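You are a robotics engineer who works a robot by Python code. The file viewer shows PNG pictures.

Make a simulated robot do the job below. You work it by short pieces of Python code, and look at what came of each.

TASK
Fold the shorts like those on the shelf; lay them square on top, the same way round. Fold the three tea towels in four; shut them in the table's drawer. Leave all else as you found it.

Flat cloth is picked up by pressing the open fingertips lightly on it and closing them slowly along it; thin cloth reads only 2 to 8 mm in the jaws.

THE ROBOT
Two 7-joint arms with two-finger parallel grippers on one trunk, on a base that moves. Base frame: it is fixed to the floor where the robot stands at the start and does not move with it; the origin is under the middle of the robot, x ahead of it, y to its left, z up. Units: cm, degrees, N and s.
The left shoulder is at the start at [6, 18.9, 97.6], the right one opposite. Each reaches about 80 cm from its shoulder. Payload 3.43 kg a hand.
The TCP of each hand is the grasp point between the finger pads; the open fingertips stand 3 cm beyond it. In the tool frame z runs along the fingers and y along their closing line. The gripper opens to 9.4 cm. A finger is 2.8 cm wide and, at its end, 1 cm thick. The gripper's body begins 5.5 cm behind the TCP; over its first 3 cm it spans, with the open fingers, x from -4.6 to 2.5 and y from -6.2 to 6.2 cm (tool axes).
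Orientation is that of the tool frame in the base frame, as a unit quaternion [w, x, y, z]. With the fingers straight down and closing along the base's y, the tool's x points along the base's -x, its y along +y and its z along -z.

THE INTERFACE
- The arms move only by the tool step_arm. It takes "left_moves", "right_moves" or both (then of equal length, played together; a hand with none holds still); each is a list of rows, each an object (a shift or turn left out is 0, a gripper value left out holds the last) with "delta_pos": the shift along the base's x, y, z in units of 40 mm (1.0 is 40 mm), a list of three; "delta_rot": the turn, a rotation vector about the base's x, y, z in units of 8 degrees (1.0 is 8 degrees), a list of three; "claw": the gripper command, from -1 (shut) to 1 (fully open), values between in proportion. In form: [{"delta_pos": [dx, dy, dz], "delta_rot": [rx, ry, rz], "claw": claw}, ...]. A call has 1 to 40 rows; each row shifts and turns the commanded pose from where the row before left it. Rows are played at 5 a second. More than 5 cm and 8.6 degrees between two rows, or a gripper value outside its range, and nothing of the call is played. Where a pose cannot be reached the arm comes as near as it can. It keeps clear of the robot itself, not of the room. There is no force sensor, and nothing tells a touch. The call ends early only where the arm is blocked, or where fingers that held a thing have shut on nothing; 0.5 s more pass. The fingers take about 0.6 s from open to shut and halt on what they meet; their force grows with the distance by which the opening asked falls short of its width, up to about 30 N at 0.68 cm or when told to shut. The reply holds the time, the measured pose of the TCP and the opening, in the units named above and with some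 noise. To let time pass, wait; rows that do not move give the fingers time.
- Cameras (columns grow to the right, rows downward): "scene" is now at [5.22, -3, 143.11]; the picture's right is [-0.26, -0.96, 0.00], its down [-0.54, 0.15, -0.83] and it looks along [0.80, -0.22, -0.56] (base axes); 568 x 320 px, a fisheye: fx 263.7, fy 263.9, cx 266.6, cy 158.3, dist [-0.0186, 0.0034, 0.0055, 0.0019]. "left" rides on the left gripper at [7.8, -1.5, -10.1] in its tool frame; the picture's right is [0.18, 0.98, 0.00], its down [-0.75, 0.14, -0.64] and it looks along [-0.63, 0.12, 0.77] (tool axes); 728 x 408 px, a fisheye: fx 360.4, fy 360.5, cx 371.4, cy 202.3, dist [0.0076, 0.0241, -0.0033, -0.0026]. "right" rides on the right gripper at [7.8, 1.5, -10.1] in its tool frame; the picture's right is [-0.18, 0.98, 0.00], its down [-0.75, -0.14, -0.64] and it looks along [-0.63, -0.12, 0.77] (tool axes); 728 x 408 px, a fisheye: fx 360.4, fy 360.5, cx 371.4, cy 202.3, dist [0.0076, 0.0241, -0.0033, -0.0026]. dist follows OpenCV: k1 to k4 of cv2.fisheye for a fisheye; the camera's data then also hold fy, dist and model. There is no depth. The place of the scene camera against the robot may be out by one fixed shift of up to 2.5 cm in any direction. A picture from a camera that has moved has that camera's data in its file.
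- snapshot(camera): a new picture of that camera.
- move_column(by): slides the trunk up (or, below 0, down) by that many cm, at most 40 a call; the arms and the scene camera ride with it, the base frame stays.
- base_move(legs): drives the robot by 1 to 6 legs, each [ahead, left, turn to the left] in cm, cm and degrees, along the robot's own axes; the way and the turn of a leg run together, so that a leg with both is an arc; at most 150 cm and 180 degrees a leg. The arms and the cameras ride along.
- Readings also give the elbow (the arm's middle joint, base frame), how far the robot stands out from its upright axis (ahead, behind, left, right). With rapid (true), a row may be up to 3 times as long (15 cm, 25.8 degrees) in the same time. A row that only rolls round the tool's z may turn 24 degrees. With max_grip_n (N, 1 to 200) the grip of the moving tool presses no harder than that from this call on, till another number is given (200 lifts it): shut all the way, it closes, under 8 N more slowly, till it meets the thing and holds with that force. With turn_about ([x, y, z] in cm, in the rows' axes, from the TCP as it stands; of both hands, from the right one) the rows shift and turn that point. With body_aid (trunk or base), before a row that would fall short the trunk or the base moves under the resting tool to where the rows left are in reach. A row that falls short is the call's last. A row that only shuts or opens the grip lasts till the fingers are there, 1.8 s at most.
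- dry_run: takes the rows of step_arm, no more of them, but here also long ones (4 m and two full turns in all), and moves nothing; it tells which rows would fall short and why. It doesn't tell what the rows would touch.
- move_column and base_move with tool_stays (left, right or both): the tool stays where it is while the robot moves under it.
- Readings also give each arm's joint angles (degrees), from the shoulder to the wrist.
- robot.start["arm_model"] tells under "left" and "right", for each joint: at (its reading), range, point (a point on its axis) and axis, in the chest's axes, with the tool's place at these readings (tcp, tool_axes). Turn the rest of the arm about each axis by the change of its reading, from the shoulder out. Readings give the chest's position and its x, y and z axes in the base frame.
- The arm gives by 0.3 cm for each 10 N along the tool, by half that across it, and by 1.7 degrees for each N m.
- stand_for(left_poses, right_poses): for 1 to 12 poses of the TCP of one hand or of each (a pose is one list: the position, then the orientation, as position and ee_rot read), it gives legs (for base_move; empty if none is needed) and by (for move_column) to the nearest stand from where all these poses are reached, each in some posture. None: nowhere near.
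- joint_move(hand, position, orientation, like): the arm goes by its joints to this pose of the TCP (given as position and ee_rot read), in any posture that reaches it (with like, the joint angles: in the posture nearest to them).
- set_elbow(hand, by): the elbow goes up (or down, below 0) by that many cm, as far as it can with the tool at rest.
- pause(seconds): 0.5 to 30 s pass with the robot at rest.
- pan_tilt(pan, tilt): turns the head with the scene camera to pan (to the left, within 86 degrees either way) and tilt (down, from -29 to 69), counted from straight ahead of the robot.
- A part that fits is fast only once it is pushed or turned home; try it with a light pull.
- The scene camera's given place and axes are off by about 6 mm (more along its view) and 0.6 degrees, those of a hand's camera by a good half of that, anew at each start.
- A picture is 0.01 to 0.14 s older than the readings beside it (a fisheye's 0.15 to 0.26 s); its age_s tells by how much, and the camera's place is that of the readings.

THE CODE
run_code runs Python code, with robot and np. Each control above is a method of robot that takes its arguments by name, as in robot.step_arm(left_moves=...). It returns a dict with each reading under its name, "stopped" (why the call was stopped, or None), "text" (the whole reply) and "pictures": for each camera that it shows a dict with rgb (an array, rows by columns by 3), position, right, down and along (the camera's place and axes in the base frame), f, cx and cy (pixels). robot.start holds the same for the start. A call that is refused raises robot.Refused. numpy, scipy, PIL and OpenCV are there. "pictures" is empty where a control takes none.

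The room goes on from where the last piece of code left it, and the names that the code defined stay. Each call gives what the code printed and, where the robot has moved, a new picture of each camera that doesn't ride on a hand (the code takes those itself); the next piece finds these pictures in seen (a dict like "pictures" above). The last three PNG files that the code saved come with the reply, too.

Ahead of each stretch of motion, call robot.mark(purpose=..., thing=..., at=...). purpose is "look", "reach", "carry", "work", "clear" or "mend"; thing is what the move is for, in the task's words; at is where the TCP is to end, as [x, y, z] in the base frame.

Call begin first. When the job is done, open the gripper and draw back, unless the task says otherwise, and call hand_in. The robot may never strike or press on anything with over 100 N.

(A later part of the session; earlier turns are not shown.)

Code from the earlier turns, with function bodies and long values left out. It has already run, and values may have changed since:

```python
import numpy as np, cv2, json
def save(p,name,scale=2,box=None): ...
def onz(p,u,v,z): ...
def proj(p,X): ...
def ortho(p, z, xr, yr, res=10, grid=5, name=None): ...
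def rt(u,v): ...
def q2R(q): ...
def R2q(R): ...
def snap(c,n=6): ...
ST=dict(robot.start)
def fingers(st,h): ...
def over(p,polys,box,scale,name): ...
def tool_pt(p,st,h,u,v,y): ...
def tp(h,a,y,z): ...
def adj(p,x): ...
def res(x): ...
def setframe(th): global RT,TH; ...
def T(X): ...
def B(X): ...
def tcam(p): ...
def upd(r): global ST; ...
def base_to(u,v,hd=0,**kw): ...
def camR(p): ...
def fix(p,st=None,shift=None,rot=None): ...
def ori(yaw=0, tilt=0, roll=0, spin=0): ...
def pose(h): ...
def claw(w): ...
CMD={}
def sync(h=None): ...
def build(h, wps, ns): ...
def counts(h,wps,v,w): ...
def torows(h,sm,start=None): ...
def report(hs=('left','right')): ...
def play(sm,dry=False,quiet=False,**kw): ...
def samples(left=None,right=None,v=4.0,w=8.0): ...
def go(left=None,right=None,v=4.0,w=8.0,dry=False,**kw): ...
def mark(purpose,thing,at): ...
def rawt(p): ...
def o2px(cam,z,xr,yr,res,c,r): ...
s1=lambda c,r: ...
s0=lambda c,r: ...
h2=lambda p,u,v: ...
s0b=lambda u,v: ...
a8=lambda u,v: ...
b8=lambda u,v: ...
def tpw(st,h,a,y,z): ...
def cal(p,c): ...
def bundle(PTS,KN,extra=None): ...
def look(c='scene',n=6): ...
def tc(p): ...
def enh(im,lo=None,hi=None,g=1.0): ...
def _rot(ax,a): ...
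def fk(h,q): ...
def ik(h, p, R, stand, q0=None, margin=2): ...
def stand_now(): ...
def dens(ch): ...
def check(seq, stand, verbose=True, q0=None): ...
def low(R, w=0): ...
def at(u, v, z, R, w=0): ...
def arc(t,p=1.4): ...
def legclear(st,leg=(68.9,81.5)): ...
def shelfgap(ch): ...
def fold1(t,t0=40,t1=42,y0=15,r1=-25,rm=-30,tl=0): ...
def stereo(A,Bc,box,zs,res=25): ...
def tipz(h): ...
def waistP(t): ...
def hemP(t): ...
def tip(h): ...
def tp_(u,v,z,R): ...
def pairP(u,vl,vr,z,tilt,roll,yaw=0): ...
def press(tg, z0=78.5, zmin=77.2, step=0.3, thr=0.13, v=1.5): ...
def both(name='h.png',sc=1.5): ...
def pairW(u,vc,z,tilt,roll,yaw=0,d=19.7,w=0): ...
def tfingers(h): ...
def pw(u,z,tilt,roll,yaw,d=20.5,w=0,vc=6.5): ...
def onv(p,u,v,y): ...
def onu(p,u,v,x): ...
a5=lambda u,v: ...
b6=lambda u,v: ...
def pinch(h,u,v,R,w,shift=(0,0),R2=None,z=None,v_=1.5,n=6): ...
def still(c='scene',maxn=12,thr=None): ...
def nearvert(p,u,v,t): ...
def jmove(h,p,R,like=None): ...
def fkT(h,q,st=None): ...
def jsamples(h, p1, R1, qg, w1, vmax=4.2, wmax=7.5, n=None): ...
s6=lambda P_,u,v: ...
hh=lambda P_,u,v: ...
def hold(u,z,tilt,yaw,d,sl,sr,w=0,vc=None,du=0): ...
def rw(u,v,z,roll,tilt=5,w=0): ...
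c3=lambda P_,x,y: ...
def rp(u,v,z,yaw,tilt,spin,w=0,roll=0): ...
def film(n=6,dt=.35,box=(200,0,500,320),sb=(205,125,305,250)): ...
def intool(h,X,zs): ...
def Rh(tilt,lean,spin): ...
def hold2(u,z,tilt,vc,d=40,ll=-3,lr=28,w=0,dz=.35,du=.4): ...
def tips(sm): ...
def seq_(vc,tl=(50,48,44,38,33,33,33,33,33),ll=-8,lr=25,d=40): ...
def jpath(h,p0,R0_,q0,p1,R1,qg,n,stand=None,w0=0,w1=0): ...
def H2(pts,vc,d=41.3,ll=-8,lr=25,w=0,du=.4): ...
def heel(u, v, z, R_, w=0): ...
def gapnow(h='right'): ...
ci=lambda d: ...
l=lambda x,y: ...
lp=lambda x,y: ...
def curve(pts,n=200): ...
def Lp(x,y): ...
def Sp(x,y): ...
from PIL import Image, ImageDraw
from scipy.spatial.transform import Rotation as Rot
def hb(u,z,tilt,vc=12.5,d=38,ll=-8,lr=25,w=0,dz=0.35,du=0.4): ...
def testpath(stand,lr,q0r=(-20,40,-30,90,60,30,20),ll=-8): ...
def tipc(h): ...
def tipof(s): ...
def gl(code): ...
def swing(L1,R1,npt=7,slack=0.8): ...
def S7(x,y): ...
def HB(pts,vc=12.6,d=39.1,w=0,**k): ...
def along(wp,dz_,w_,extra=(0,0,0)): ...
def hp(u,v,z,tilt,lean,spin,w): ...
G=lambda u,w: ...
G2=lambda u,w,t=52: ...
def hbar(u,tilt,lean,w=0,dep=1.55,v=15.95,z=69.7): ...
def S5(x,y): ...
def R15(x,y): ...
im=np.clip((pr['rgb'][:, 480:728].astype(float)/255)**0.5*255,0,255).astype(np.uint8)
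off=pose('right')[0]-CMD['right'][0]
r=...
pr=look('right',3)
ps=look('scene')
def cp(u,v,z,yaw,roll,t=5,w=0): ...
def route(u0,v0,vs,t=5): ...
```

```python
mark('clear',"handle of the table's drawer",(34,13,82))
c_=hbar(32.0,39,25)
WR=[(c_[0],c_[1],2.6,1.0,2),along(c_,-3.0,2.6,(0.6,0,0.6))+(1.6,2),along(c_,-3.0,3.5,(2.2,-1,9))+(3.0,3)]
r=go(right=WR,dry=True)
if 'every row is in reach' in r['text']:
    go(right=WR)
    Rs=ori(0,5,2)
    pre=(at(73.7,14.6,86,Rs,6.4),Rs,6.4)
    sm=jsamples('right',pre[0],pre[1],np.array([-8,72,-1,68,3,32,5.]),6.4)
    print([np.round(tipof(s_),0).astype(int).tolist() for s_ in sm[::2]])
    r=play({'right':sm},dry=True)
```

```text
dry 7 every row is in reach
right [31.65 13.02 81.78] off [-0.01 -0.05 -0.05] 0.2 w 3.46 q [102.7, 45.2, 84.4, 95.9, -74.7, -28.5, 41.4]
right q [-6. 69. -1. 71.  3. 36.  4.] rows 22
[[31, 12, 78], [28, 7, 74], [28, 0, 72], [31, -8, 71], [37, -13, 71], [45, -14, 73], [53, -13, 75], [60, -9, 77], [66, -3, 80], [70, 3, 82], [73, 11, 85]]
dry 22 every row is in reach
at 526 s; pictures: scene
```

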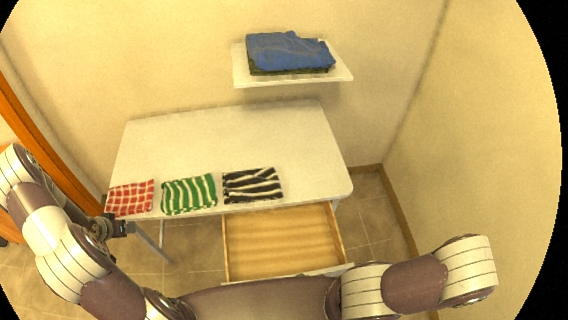

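```python
def ikseq(h_,sm,q0=None,every=2):
    q_=np.array(ST[h_+'_joint angles'] if q0 is None else q0,float); out=[]
    for i,s_ in enumerate(sm):
        q_,er,ch=ik(h_,s_[0],s_[1],stand_now(),q_)
        if i%every==0 or i==len(sm)-1: out.append((np.round(q_).astype(int).tolist(),round(er,1)))
    return out
for mid in [hp(45,13,86,28,10,60,5),hp(45,14,86,30,0,60,5),hp(45,12,86,25,20,60,5)]:
    WR=[mid,pre]
    r=go(right=WR,dry=True)
    print(ikseq('right',samples(right=WR)['right'],every=3))
```

```text
dry 13 right hand would fall short: row 1, 2, 3, 4, 5, 6, 7, 8, 9, 10, 11, 12, 13 (row 1: the arm would meet the robot's body; short by 2.6 cm and 6.0 degrees; another posture of the arm reaches the last pose; with body_aid the robot looks for a place from which the rows are in reach)
[([60, 36, 89, 99, -54, -55, 53], 0.0), ([4, 18, 76, 115, -18, -58, 72], 0.0), ([-2, 20, 57, 108, -21, -28, 65], 0.0), ([-4, 57, -3, 114, -81, -7, 107], 0.0), ([-3, 73, -12, 84, -162, -29, 170], 2.8)]
dry 14 right hand would fall short: row 1, 2, 3, 4, 5, 7, 8, 9, 10, 11, 12, 13, 14 (row 1: the arm would meet the robot's body; short by 2.6 cm and 7.0 degrees; another posture of the arm reaches the last pose; with body_aid the robot looks for a place from which the rows are in reach)
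[([53, 34, 92, 99, -49, -59, 55], 0.0), ([-19, 18, 75, 116, 5, -60, 79], 0.0), ([-12, 20, 57, 112, 5, -33, 54], 0.0), ([-7, 36, 34, 99, -22, -6, 56], 0.0), ([-4, 68, -12, 96, -160, -19, 170], 1.7), ([-3, 73, -12, 84, -162, -29, 170], 2.8)]
dry 12 right hand would fall short: row 1, 2, 3, 4, 5, 6, 7, 8, 9, 10, 11, 12 (row 1: the arm would meet the robot's body; short by 3.2 cm and 6.0 degrees; another posture of the arm reaches the last pose; with body_aid the robot looks for a place from which the rows are in reach)
[([56, 36, 85, 101, -55, -54, 57], 0.0), ([17, 18, 66, 115, -40, -44, 73], 0.0), ([4, 30, 42, 105, -58, -20, 89], 0.0), ([-3, 65, -12, 105, -150, -16, 168], 0.0), ([-3, 73, -12, 84, -162, -29, 170], 2.8)]
at 526 s; pictures: scene
```

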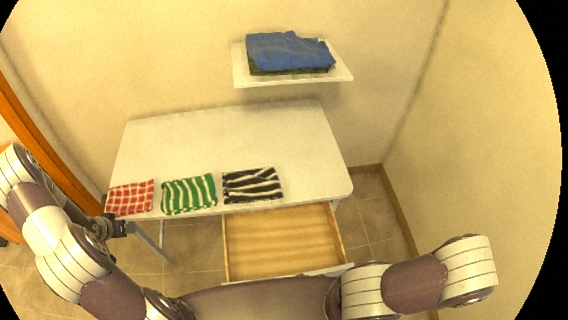

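```python
w1=hp(47,12,86,37,20,90,4.5)
s1=samples(right=[w1],v=3.2)['right']
q1=ikseq('right',s1)[-1][0]; print(q1)
s2=jpath('right',w1[0],w1[1],np.array(q1,float),pre[0],pre[1],np.array([-6,69,-1,71,3,36,4.]),14,w0=4.5,w1=6.4)
print(type(s2),len(s2))
if isinstance(s2,tuple): s2=s2[0]
print([np.round(tipof(s_),0).astype(int).tolist() for s_ in s2])
r=play({'right':list(s1)+list(s2)},dry=True)
```

```text
[20, 25, 68, 113, -36, -60, 91]
right [ 20.  25.  68. 113. -36. -60.  91.] [-6. 69. -1. 71.  3. 36.  4.] 0.0
<class 'list'> 14
[[49, 10, 84], [51, 9, 83], [54, 7, 82], [56, 6, 81], [59, 5, 81], [61, 5, 81], [63, 5, 81], [65, 5, 81], [67, 6, 82], [69, 7, 82], [71, 8, 83], [72, 10, 84], [73, 12, 85], [74, 15, 86]]
dry 19 right hand would fall short: row 1, 2, 3, 4, 5, 6, 7, 8, 9, 10, 11, 12, 13, 14, 15, 16, 17, 18, 19 (row 1: the arm would meet the robot's body; short by 2.7 cm and 1.0 degrees; another posture of the arm reaches the last pose; with body_aid the robot looks for a place from which the rows are in reach)
at 526 s; pictures: scene
```

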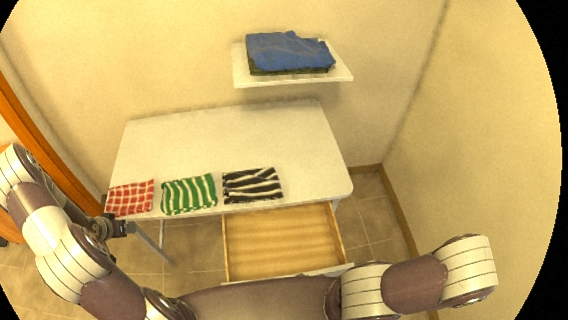

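```python
pc,Rc=CMD['right'][0],CMD['right'][1]
for d_ in [(1,0,0),(3,0,0),(0,-3,0),(2,-2,0),(2,-3,1),(2,0,-1),(0,0,2),(-1,-2,0)]:
    r=play({'right':[(np.array(pc)+d_,Rc,3.5)]},dry=True,quiet=True); print(d_,r['text'][:170])
print(ST['right_elbow'],T(np.array(ST['right_elbow'])))
print(np.round(ik('right',pc,Rc,stand_now(),np.array(ST['right_joint angles']))[2],1))
```

```text
dry 1 every row is in reach
(1, 0, 0) every row is in reach
dry 1 every row is in reach
(3, 0, 0) every row is in reach
dry 1 every row is in reach
(0, -3, 0) every row is in reach
dry 1 every row is in reach
(2, -2, 0) every row is in reach
dry 1 every row is in reach
(2, -3, 1) every row is in reach
dry 1 every row is in reach
(2, 0, -1) every row is in reach
dry 1 right hand would fall short: row 1 (row 1: the arm would meet the robot's body; short by 1.9 cm and 0.0 degrees; the last pose is in reach with the trunk moved by 5.0 cm; with body_aid the robot looks for a place from which the rows are in reach)
(0, 0, 2) right hand would fall short: row 1 (row 1: the arm would meet the robot's body; short by 1.9 cm and 0.0 degrees; the last pose is in reach with the trunk moved by 5.0 cm;
dry 1 every row is in reach
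(-1, -2, 0) every row is in reach
[13.82, -14.89, 117.71] [ 16.25965621 -12.1790016  117.71      ]
[[ 20.8   8.6 119.4]
 [ 18.4  -2.4 130.5]
 [ 16.4 -12.1 117.7]
 [ 17.2  -8.5 109.1]
 [ 20.    4.4  96.3]
 [ 24.    7.4  91.3]
 [ 31.7  13.1  81.8]
 [ 33.4  14.3  79.7]]
at 526 s; pictures: scene
```

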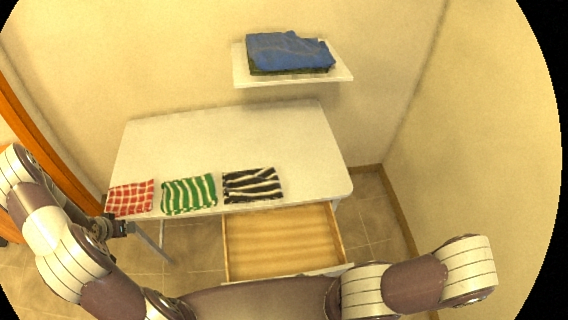

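```python
w0_=(np.array(pc)+(9,-2,0),Rc,4.0)
w1=hp(50,11.5,84,36,20,90,4.8)
s1=samples(right=[w0_,w1],v=3.2)['right']
q1=ikseq('right',s1)[-1][0]; print(q1)
s2=jpath('right',w1[0],w1[1],np.array(q1,float),pre[0],pre[1],np.array([-6,69,-1,71,3,36,4.]),14,w0=4.8,w1=6.4)
s2=[(s_[0]+np.array([0,2.0,5.0])*np.sin(np.pi*(i+1)/14),s_[1],s_[2]) for i,s_ in enumerate(s2)]
print([np.round(tipof(s_),0).astype(int).tolist() for s_ in s2])
sm=list(s1)+list(s2)
r=play({'right':sm},dry=True)
if 'every row is in reach' in r['text']:
    mark('reach','folded black tea towel',(73.7,14.6,78.5))
    play({'right':sm})
    pr=look('right'); ps=look('scene'); save(pr,'r.png',2); ortho(ps,67,(30,90),(-20,65),14,5,'o.png')
```

```text
[18, 29, 66, 106, -37, -56, 96]
right [ 18.  29.  66. 106. -37. -56.  96.] [-6. 69. -1. 71.  3. 36.  4.] 0.0
[[52, 10, 84], [54, 9, 84], [57, 8, 84], [59, 8, 84], [61, 7, 85], [63, 7, 85], [65, 7, 86], [67, 7, 86], [68, 8, 86], [70, 9, 86], [71, 10, 86], [72, 11, 86], [73, 13, 86], [74, 15, 86]]
dry 20 right hand would fall short: row 5, 6, 7 (row 5: the arm would meet the robot's body; short by 3.0 cm and 2.0 degrees; another posture of the arm reaches the last pose; with body_aid the robot looks for a place from which the rows are in reach)
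at 526 s; pictures: scene
```

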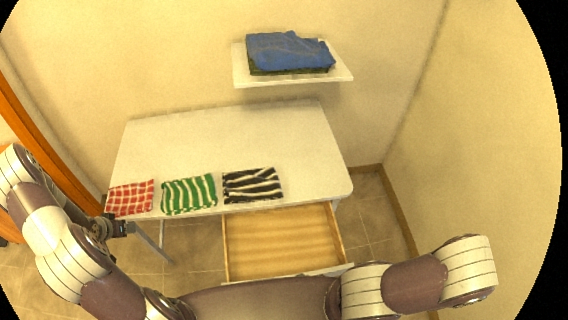

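```python
w0_=(np.array(pc)+(13,-2.5,0),Rc,4.0)
w1=hp(53,11.5,82,35,20,90,4.8)
s1=samples(right=[w0_,w1],v=3.4)['right']
q1=ikseq('right',s1)[-1][0]; print(q1)
s2=jpath('right',w1[0],w1[1],np.array(q1,float),pre[0],pre[1],np.array([-6,69,-1,71,3,36,4.]),13,w0=4.8,w1=6.4)
s2=[(s_[0]+np.array([0,2.0,5.0])*np.sin(np.pi*(i+1)/13),s_[1],s_[2]) for i,s_ in enumerate(s2)]
print([np.round(tipof(s_),0).astype(int).tolist() for s_ in s2])
sm=list(s1)+list(s2)
r=play({'right':sm},dry=True)
if 'every row is in reach' in r['text']:
    mark('reach','folded black tea towel',(73.7,14.6,78.5))
    play({'right':sm})
    pr=look('right'); ps=look('scene'); save(pr,'r.png',2); ortho(ps,67,(30,90),(-20,65),14,5,'o.png')
```

```text
[15, 34, 63, 99, -37, -52, 101]
right [ 15.  34.  63.  99. -37. -52. 101.] [-6. 69. -1. 71.  3. 36.  4.] 0.0
[[55, 10, 82], [58, 10, 83], [60, 9, 83], [62, 8, 84], [64, 8, 84], [66, 8, 85], [67, 8, 85], [69, 8, 86], [70, 9, 86], [72, 10, 86], [73, 11, 86], [73, 13, 86], [74, 15, 86]]
dry 20 every row is in reach
Traceback (most recent call last):
  File "code256", line 12, in <module>
    play({'right':sm})
    ~~~~^^^^^^^^^^^^^^
  File "code8", line 49, in play
    r=upd(robot.step_arm(**{h+'_moves':rows[h][i:i+sz] for h in sm},**kw))
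          ~~~~~~~~~~~~~~^^^^^^^^^^^^^^^^^^^^^^^^^^^^^^^^^^^^^^^^^^^^^^^^^
Refused: row 8 steps farther than a row can; nothing moved
at 526 s; pictures: scene
```

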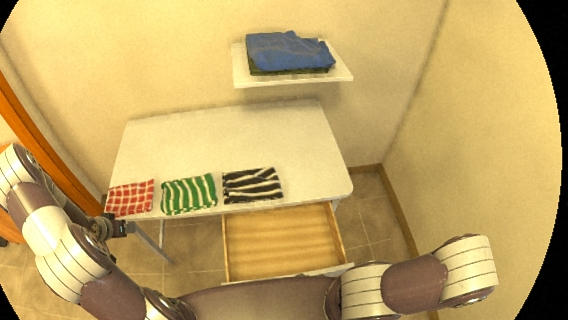

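```python
def maxstep(h_,sm):
    p_,R__=np.array(CMD[h_][0]),CMD[h_][1]; mp=mr=0
    for s_ in sm:
        mp=max(mp,np.linalg.norm(s_[0]-p_)); mr=max(mr,np.degrees((s_[1]*R__.inv()).magnitude())); p_,R__=s_[0],s_[1]
    return round(mp,1),round(mr,1)
NN=16
s2=jpath('right',w1[0],w1[1],np.array(q1,float),pre[0],pre[1],np.array([-6,69,-1,71,3,36,4.]),NN,w0=4.8,w1=6.4)
s2=[(s_[0]+np.array([0,2.0,5.0])*np.sin(np.pi*(i+1)/NN),s_[1],s_[2]) for i,s_ in enumerate(s2)]
sm=list(s1)+list(s2); print(maxstep('right',sm))
r=play({'right':sm},dry=True)
if 'every row is in reach' in r['text']:
    play({'right':sm})
    pr=look('right'); ps=look('scene'); save(pr,'r.png',2); ortho(ps,67,(30,90),(-20,65),14,5,'o.png')
```

```text
right [ 15.  34.  63.  99. -37. -52. 101.] [-6. 69. -1. 71.  3. 36.  4.] 0.0
(np.float64(3.3), np.float64(8.0))
dry 23 every row is in reach
right [73.44 14.42 89.14] off [ 0.01 -0.07 -0.12] 0.1 w 6.33 q [-5.8, 72.8, -10.6, 78.3, 2.8, 34.3, 3.6]
at 532 s; pictures: scene, r.png, o.png
```

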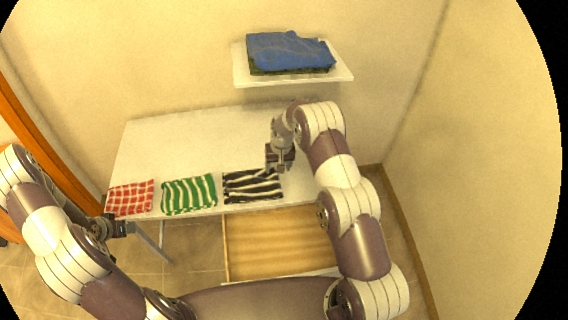

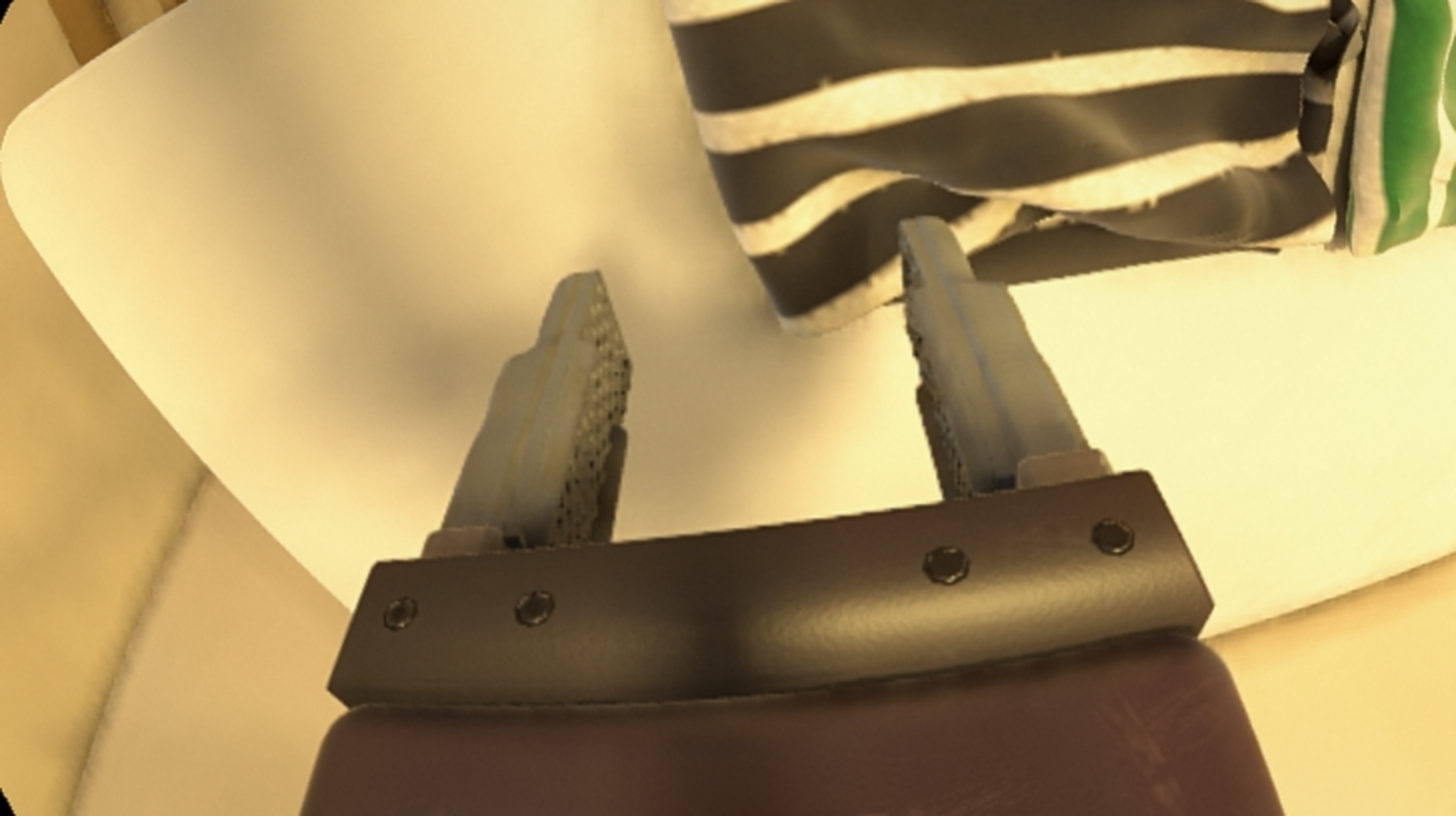

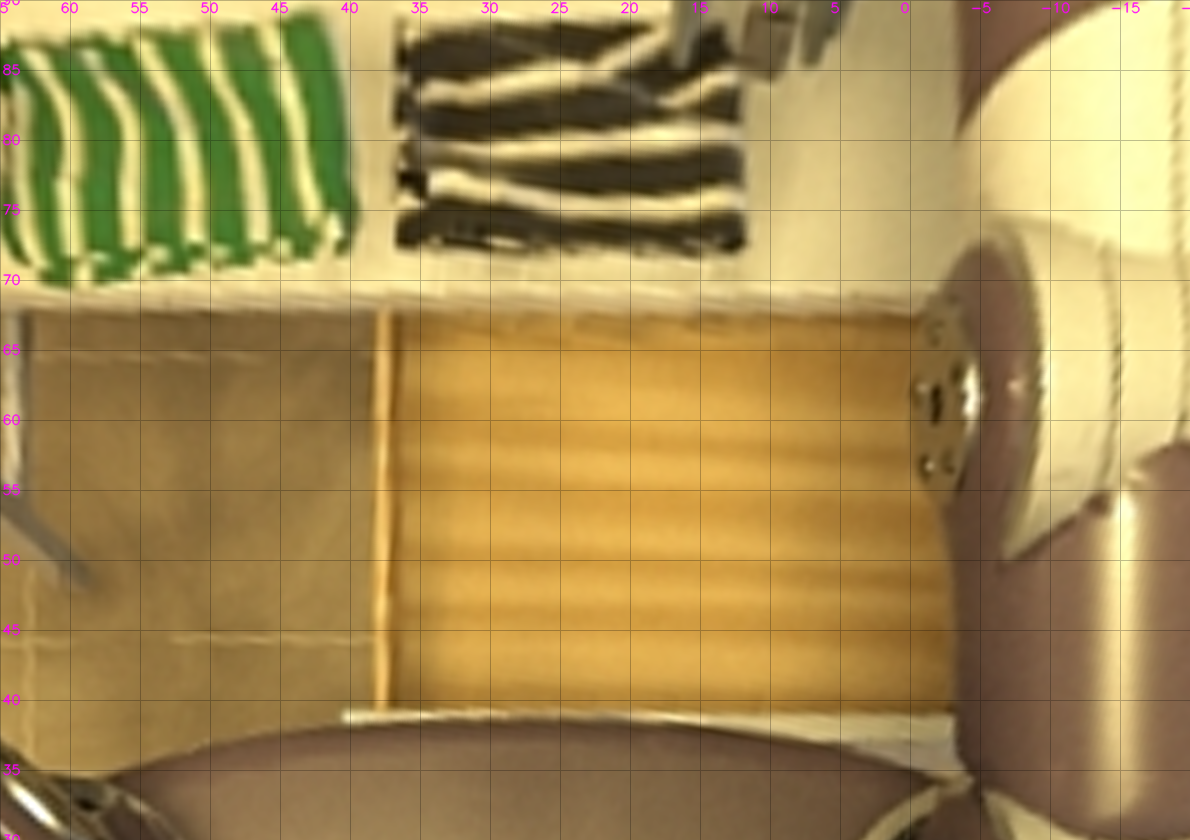

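```python
for px in [(668,10),(705,140),(745,240),(782,320)]: print(px,np.round(onz(*hh(pr,*px),79.0),2))
def route2(u0,v0,vs,t=5,ro=25,ro2=22,t2=None):
    t2=t if t2 is None else t2
    return [cp(u0,v0+1,91,0,8,t),cp(u0-2,v0,101,-20,min(ro,15),t),cp(64,(v0+3*vs)/4,100,-70,ro,t2),cp(60.5,vs,93,-90,ro,t2),cp(60.5,vs,87,-90,ro,t2),cp(52,vs,78.5,-90,(ro+ro2)/2,t2),cp(43.5,vs,71,-90,ro2,t2)]
for t2,ro,ro2 in [(5,25,22),(0,25,22),(-5,25,22),(0,10,10),(-5,10,15),(0,35,25),(5,35,25)]:
    WR=route2(73.5,16.5,3.3,5,ro,ro2,t2); print(t2,ro,ro2)
    r=go(right=WR,v=3.5,dry=True)
```

```text
(668, 10) [68.76 13.45 79.  ]
(705, 140) [72.81 13.6  79.  ]
(745, 240) [76.47 14.12 79.  ]
(782, 320) [79.92 14.79 79.  ]
5 25 22
dry 25 every row is in reach
0 25 22
dry 25 right hand would fall short: row 25 (row 25: joint 3, 5 at its end (1 is at the shoulder); short by 1.9 cm and 1.0 degrees; another posture of the arm reaches the last pose; with body_aid the robot looks for a place from which the rows are in reach)
-5 25 22
dry 25 every row is in reach
0 10 10
dry 25 right hand would fall short: row 22 (row 22: joint 3 at its end (1 is at the shoulder); short by 0.7 cm and 0.0 degrees; another posture of the arm reaches the last pose; with body_aid the robot looks for a place from which the rows are in reach)
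-5 10 15
dry 25 every row is in reach
0 35 25
dry 25 every row is in reach
5 35 25
dry 25 right hand would fall short: row 15, 17, 20, 23 (row 15: joint 2, 3, 5 at its end (1 is at the shoulder); short by 1.3 cm and 3.0 degrees; another posture of the arm reaches the last pose; with body_aid the robot looks for a place from which the rows are in reach)
at 532 s; pictures: scene
```

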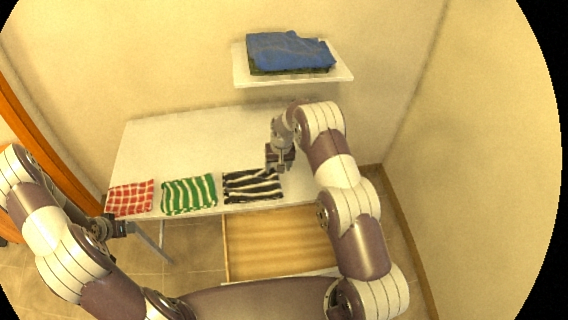

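```python
Rs=ori(0,5,4)
zz=press({'right':(73.5,14.8,Rs,6.4)},z0=79.2,zmin=77.6,thr=0.2)
print(zz, tip('right')); pr=look('right',3); save(pr,'r.png',2)
```

```text
right 79.2 79.23 [-0.02  0.03  0.03] | 
right 78.9 78.95 [ 0.08 -0.01  0.05] | 
right 78.6 78.6 [ 0.04 -0.02  0.  ] | 
right 78.3 78.35 [ 0.   -0.05  0.05] | 
right 78.0 78.36 [ 0.   -0.05  0.34] | 
{'right': 78.00000000000001} [73.50605305 14.73730512 78.75830485]
at 536 s; pictures: scene, r.png
```

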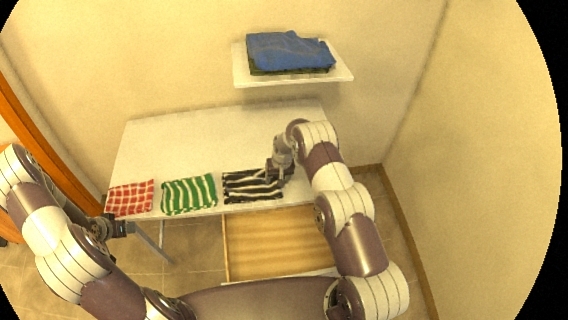

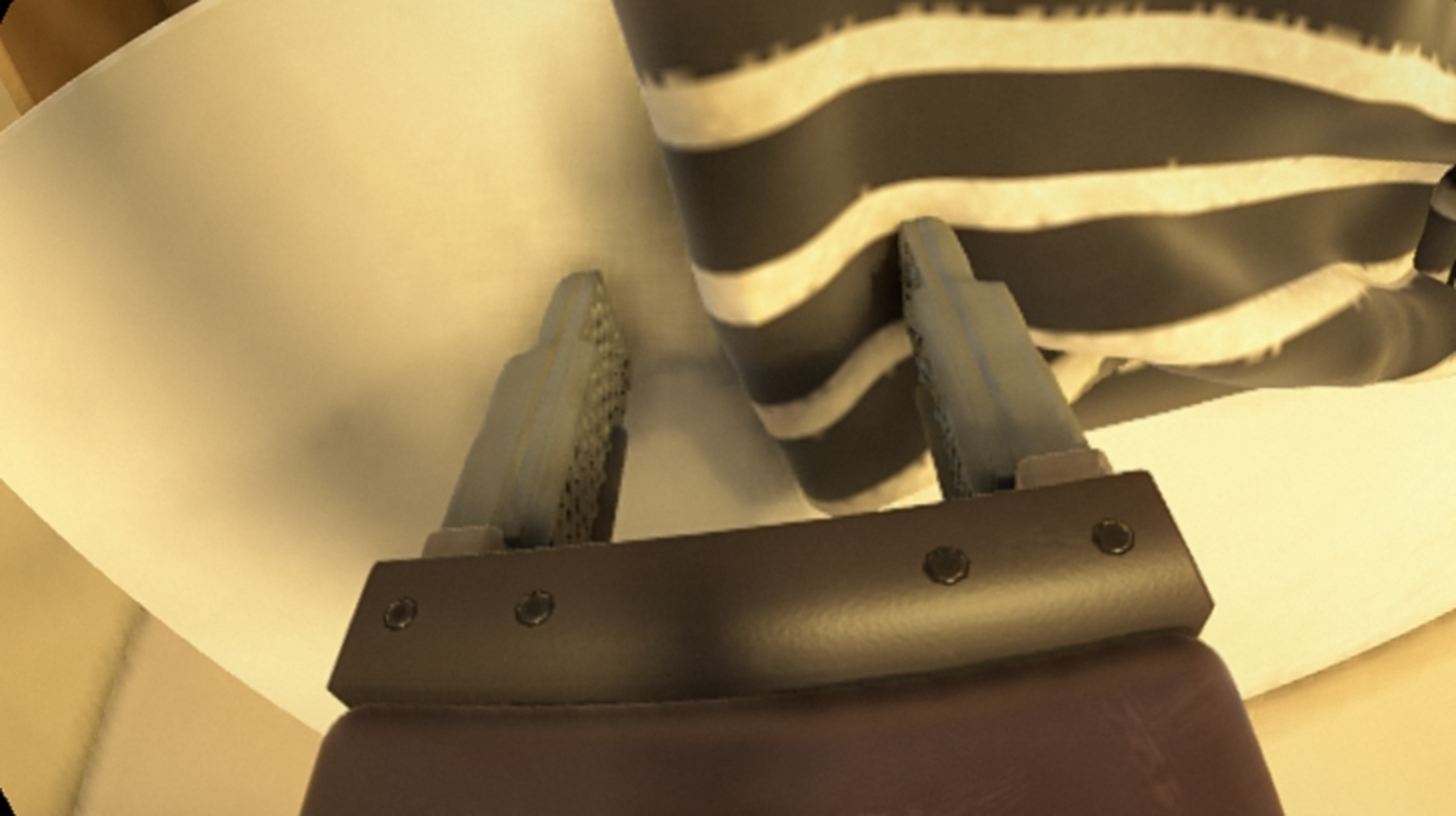

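```python
PW=pinch('right',73.5,14.8,Rs,6.4,shift=(0,2.6),z=78.1)
go(right=PW[1:])
pr=look('right',2); save(pr,'a.png',1.5)
if ST['right_gripper_width']>0.15:
    mark('carry','folded black tea towel',(43.5,3.3,71))
    go(right=[cp(73.5,17.5,84,0,5,5),cp(73.5,17.5,91,0,8,5)],v=2.2)
    pr=look('right',2); ps=look('scene',3); save(pr,'r.png',1.5); save(ps,'s.png',8,(190,120,340,230))
```

```text
right [73.38 17.14 81.73] off [ 0.14 -0.06  0.44] 0.4 w 0.35 q [-8.0, 83.9, -8.7, 67.9, 6.7, 31.6, 2.7]
right [73.19 17.11 93.9 ] off [-0.05  0.03 -0.06] 0.3 w 0.32 q [-6.4, 65.6, -8.9, 80.4, 12.4, 37.8, -2.6]
at 540 s; pictures: scene, a.png, r.png, s.png
```

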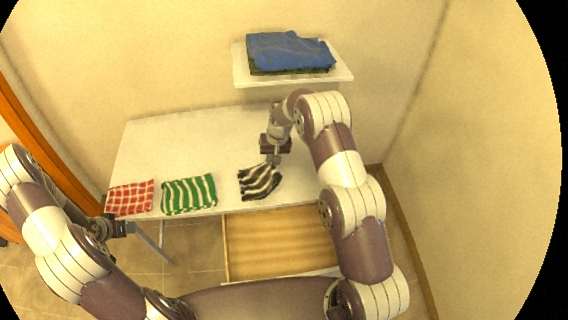

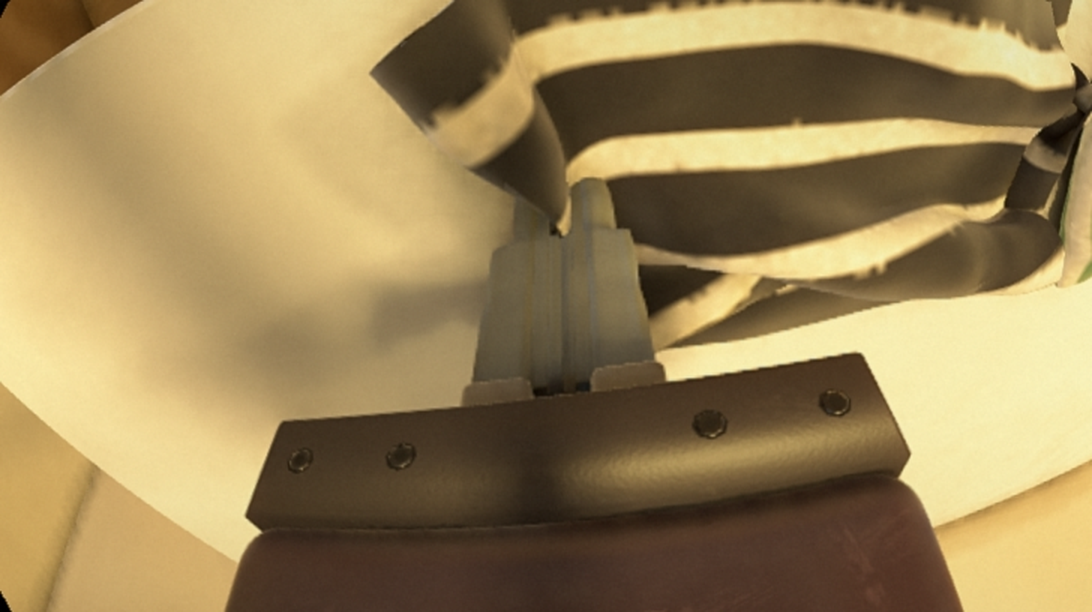

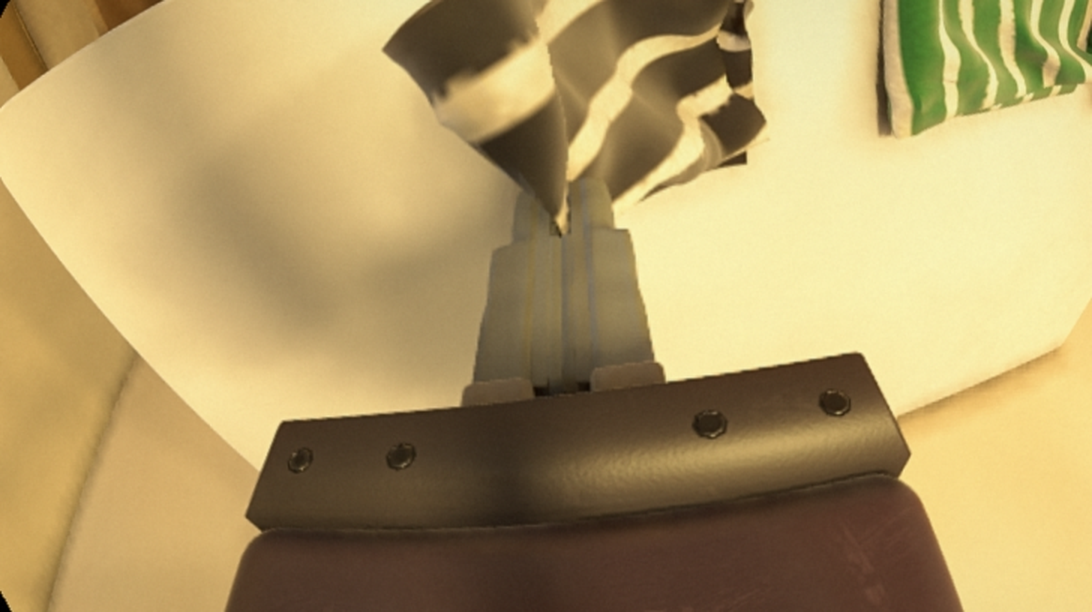

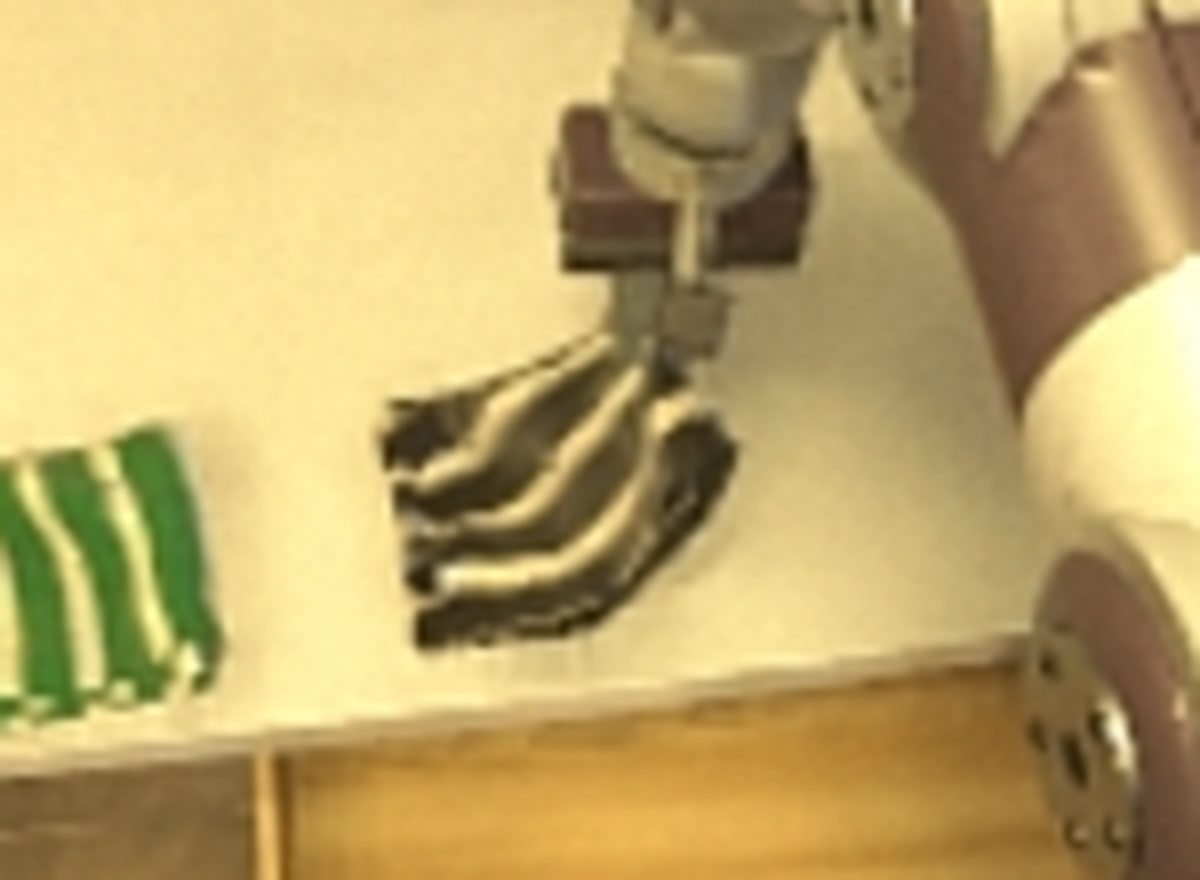

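```python
def tryroute(h_,mk,variants,v=2.8,w=7):
    for a_ in variants:
        W_=mk(*a_); r_=go(**{h_:W_},v=v,w=w,dry=True)
        if 'every row is in reach' in r_['text']: print('ok',a_); return W_,a_
    return None,None
mkB=lambda t2,ro,ro2:[cp(72.5,16.5,99,-10,13,5),cp(69,12,100.5,-45,min(ro,20),(5+t2)/2),cp(63,5,99,-80,ro,t2),cp(60.3,3.3,93,-90,ro,t2),cp(60.3,3.3,88,-90,ro,t2),cp(52,3.3,78.5,-90,(ro+ro2)/2,t2),cp(43.5,3.3,71,-90,ro2,t2)]
W_,a_=tryroute('right',mkB,[(5,25,22),(3,25,22),(0,30,22),(0,35,25),(-5,25,22)])
if W_:
    go(right=W_[:5],v=2.8,w=7)
    pr=look('right',2); ps=look('scene',2); save(pr,'r.png',2); save(ps,'s.png',6,(190,130,400,290))
```

```text
dry 30 every row is in reach
ok (5, 25, 22)
right [59.02  3.57 90.63] off [-0.01  0.01 -0.08] 0.4 w 0.32 q [6.3, -3.2, 90.7, 67.8, 76.0, -2.4, 8.5]
at 545 s; pictures: scene, r.png, s.png
```

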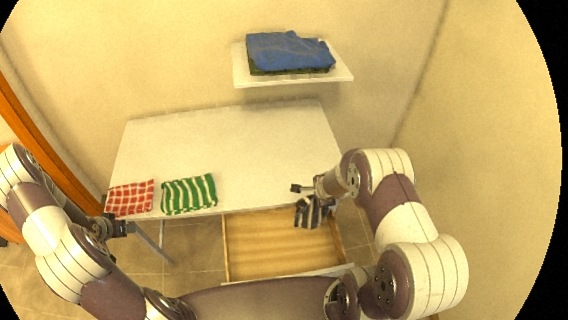

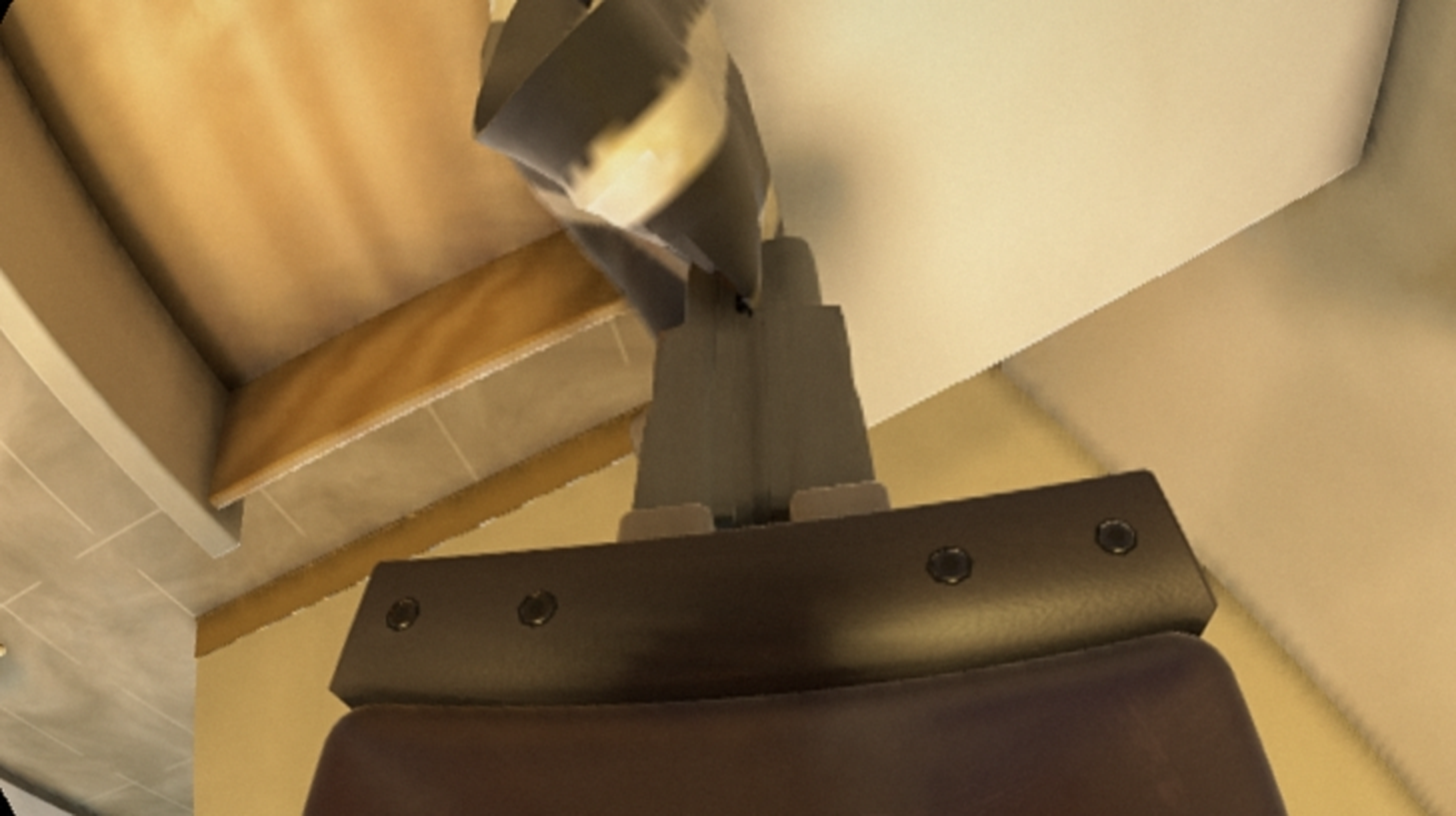

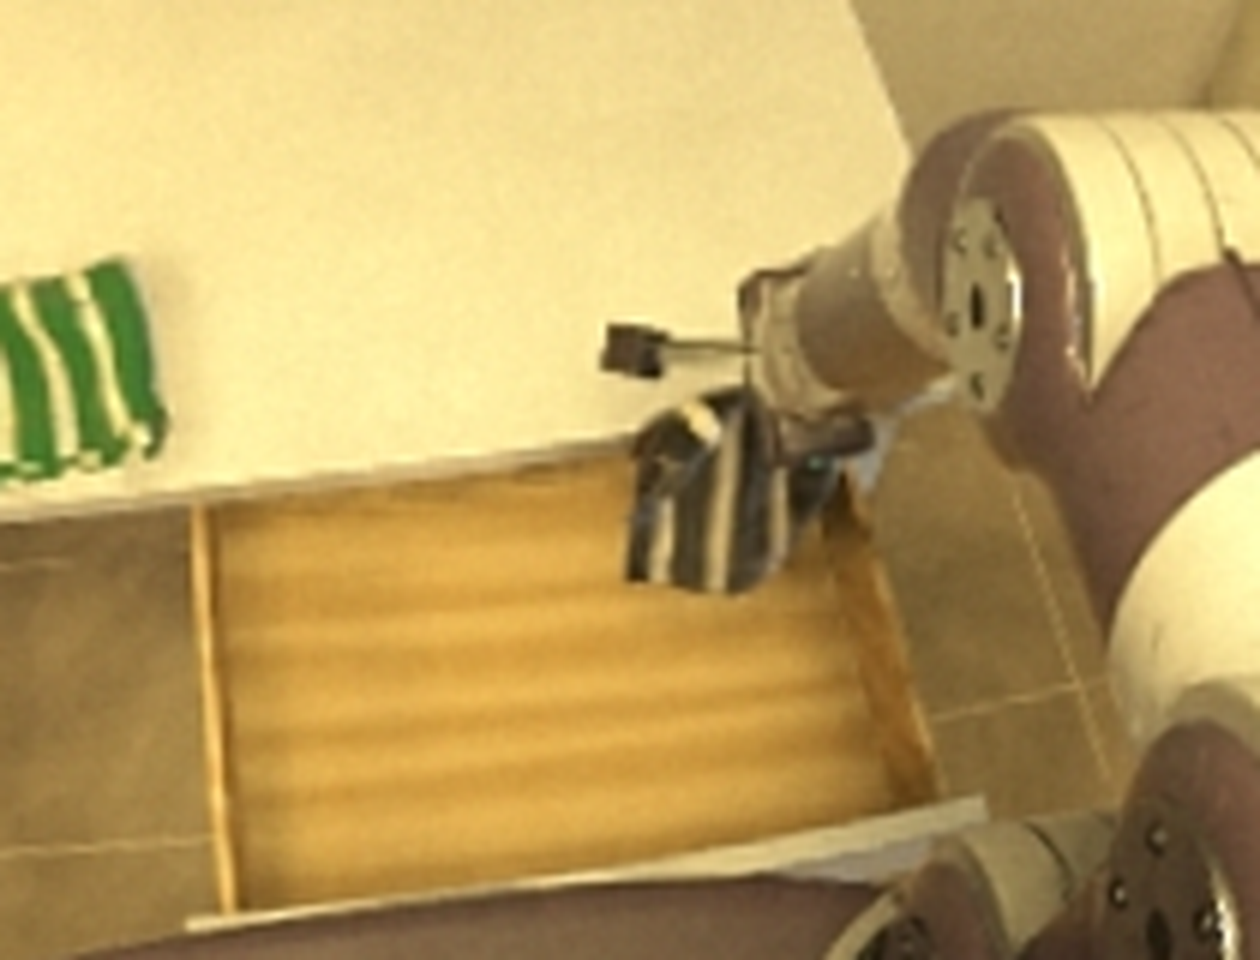

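```python
import time
time.sleep(2.0)
pr=look('right',4); ps=look('scene'); save(pr,'r.png',2); save(ps,'s.png',10,(270,170,370,260))
for X in [(60.3,3.3,88),(60.3,10.4,68.7),(60.3,-3.8,68.7),(60.3,10.4,65.7)]: print(X,np.round((np.array(proj(ps,np.array(X)))-[270,170]+0.5)*10))
```

```text
(60.3, 3.3, 88) [476. 225.]
(60.3, 10.4, 68.7) [225. 503.]
(60.3, -3.8, 68.7) [568. 448.]
(60.3, 10.4, 65.7) [219. 535.]
at 546 s; pictures: r.png, s.png
```

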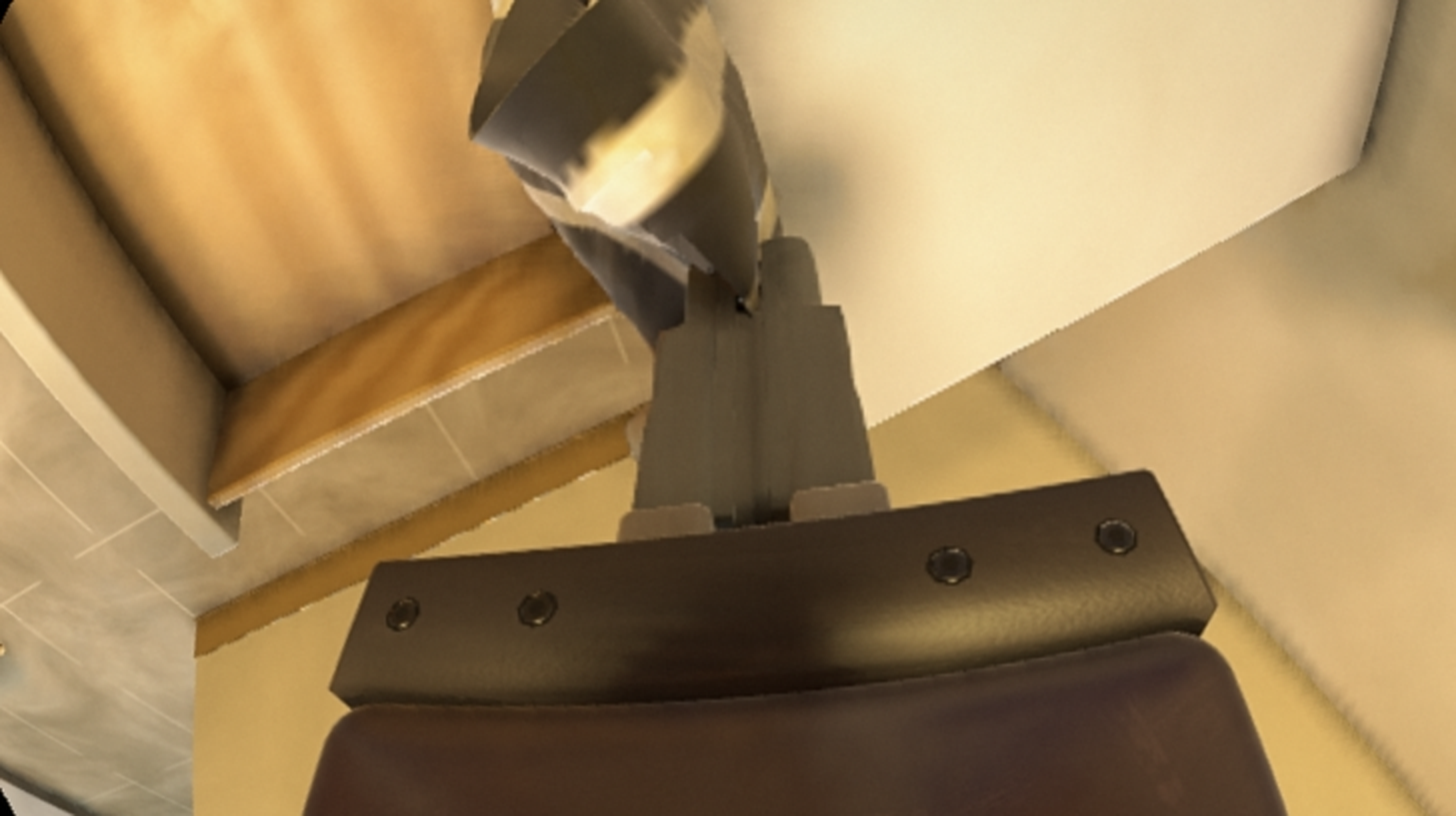

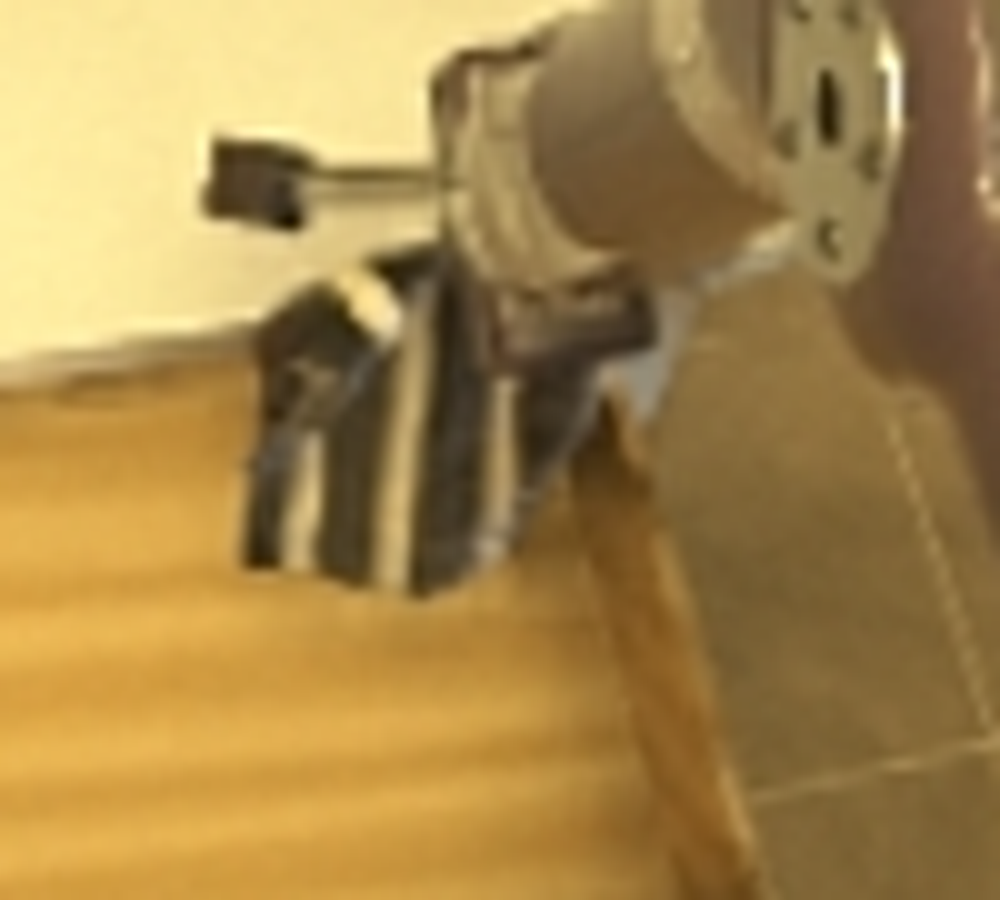

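```python
mk=lambda t2,ro:[cp(63.6,3.4,87.3,-90,ro,t2)+(1.5,),cp(63.6,3.4,84.8,-90,ro,t2)+(1.0,),cp(57.0,3.4,83.8,-90,ro,t2)+(1.6,),cp(50,3.4,78,-90,24,t2),cp(43.5,3.4,71.3,-90,22,t2)]
W_,a_=tryroute('right',mk,[(5,25),(3,25),(0,28),(-3,25)],v=2.0)
if W_:
    go(right=W_[:2]); ps0=look('scene',3); save(ps0,'a.png',10,(270,170,370,260))
    go(right=W_[2:3])
    pr=look('right',3); ps=look('scene'); save(pr,'r.png',2); save(ps,'s.png',10,(270,170,370,260))
```

```text
dry 21 every row is in reach
ok (5, 25)
right [62.36  3.68 87.46] off [ 0.02  0.02 -0.05] 0.2 w 0.32 q [5.4, 11.6, 86.3, 57.6, 75.8, -2.8, 9.4]
right [55.7   3.74 86.53] off [-0.04  0.08  0.02] 0.4 w 0.32 q [6.7, 0.4, 95.2, 68.6, 12.8, -9.6, 71.6]
at 550 s; pictures: scene, a.png, r.png, s.png
```

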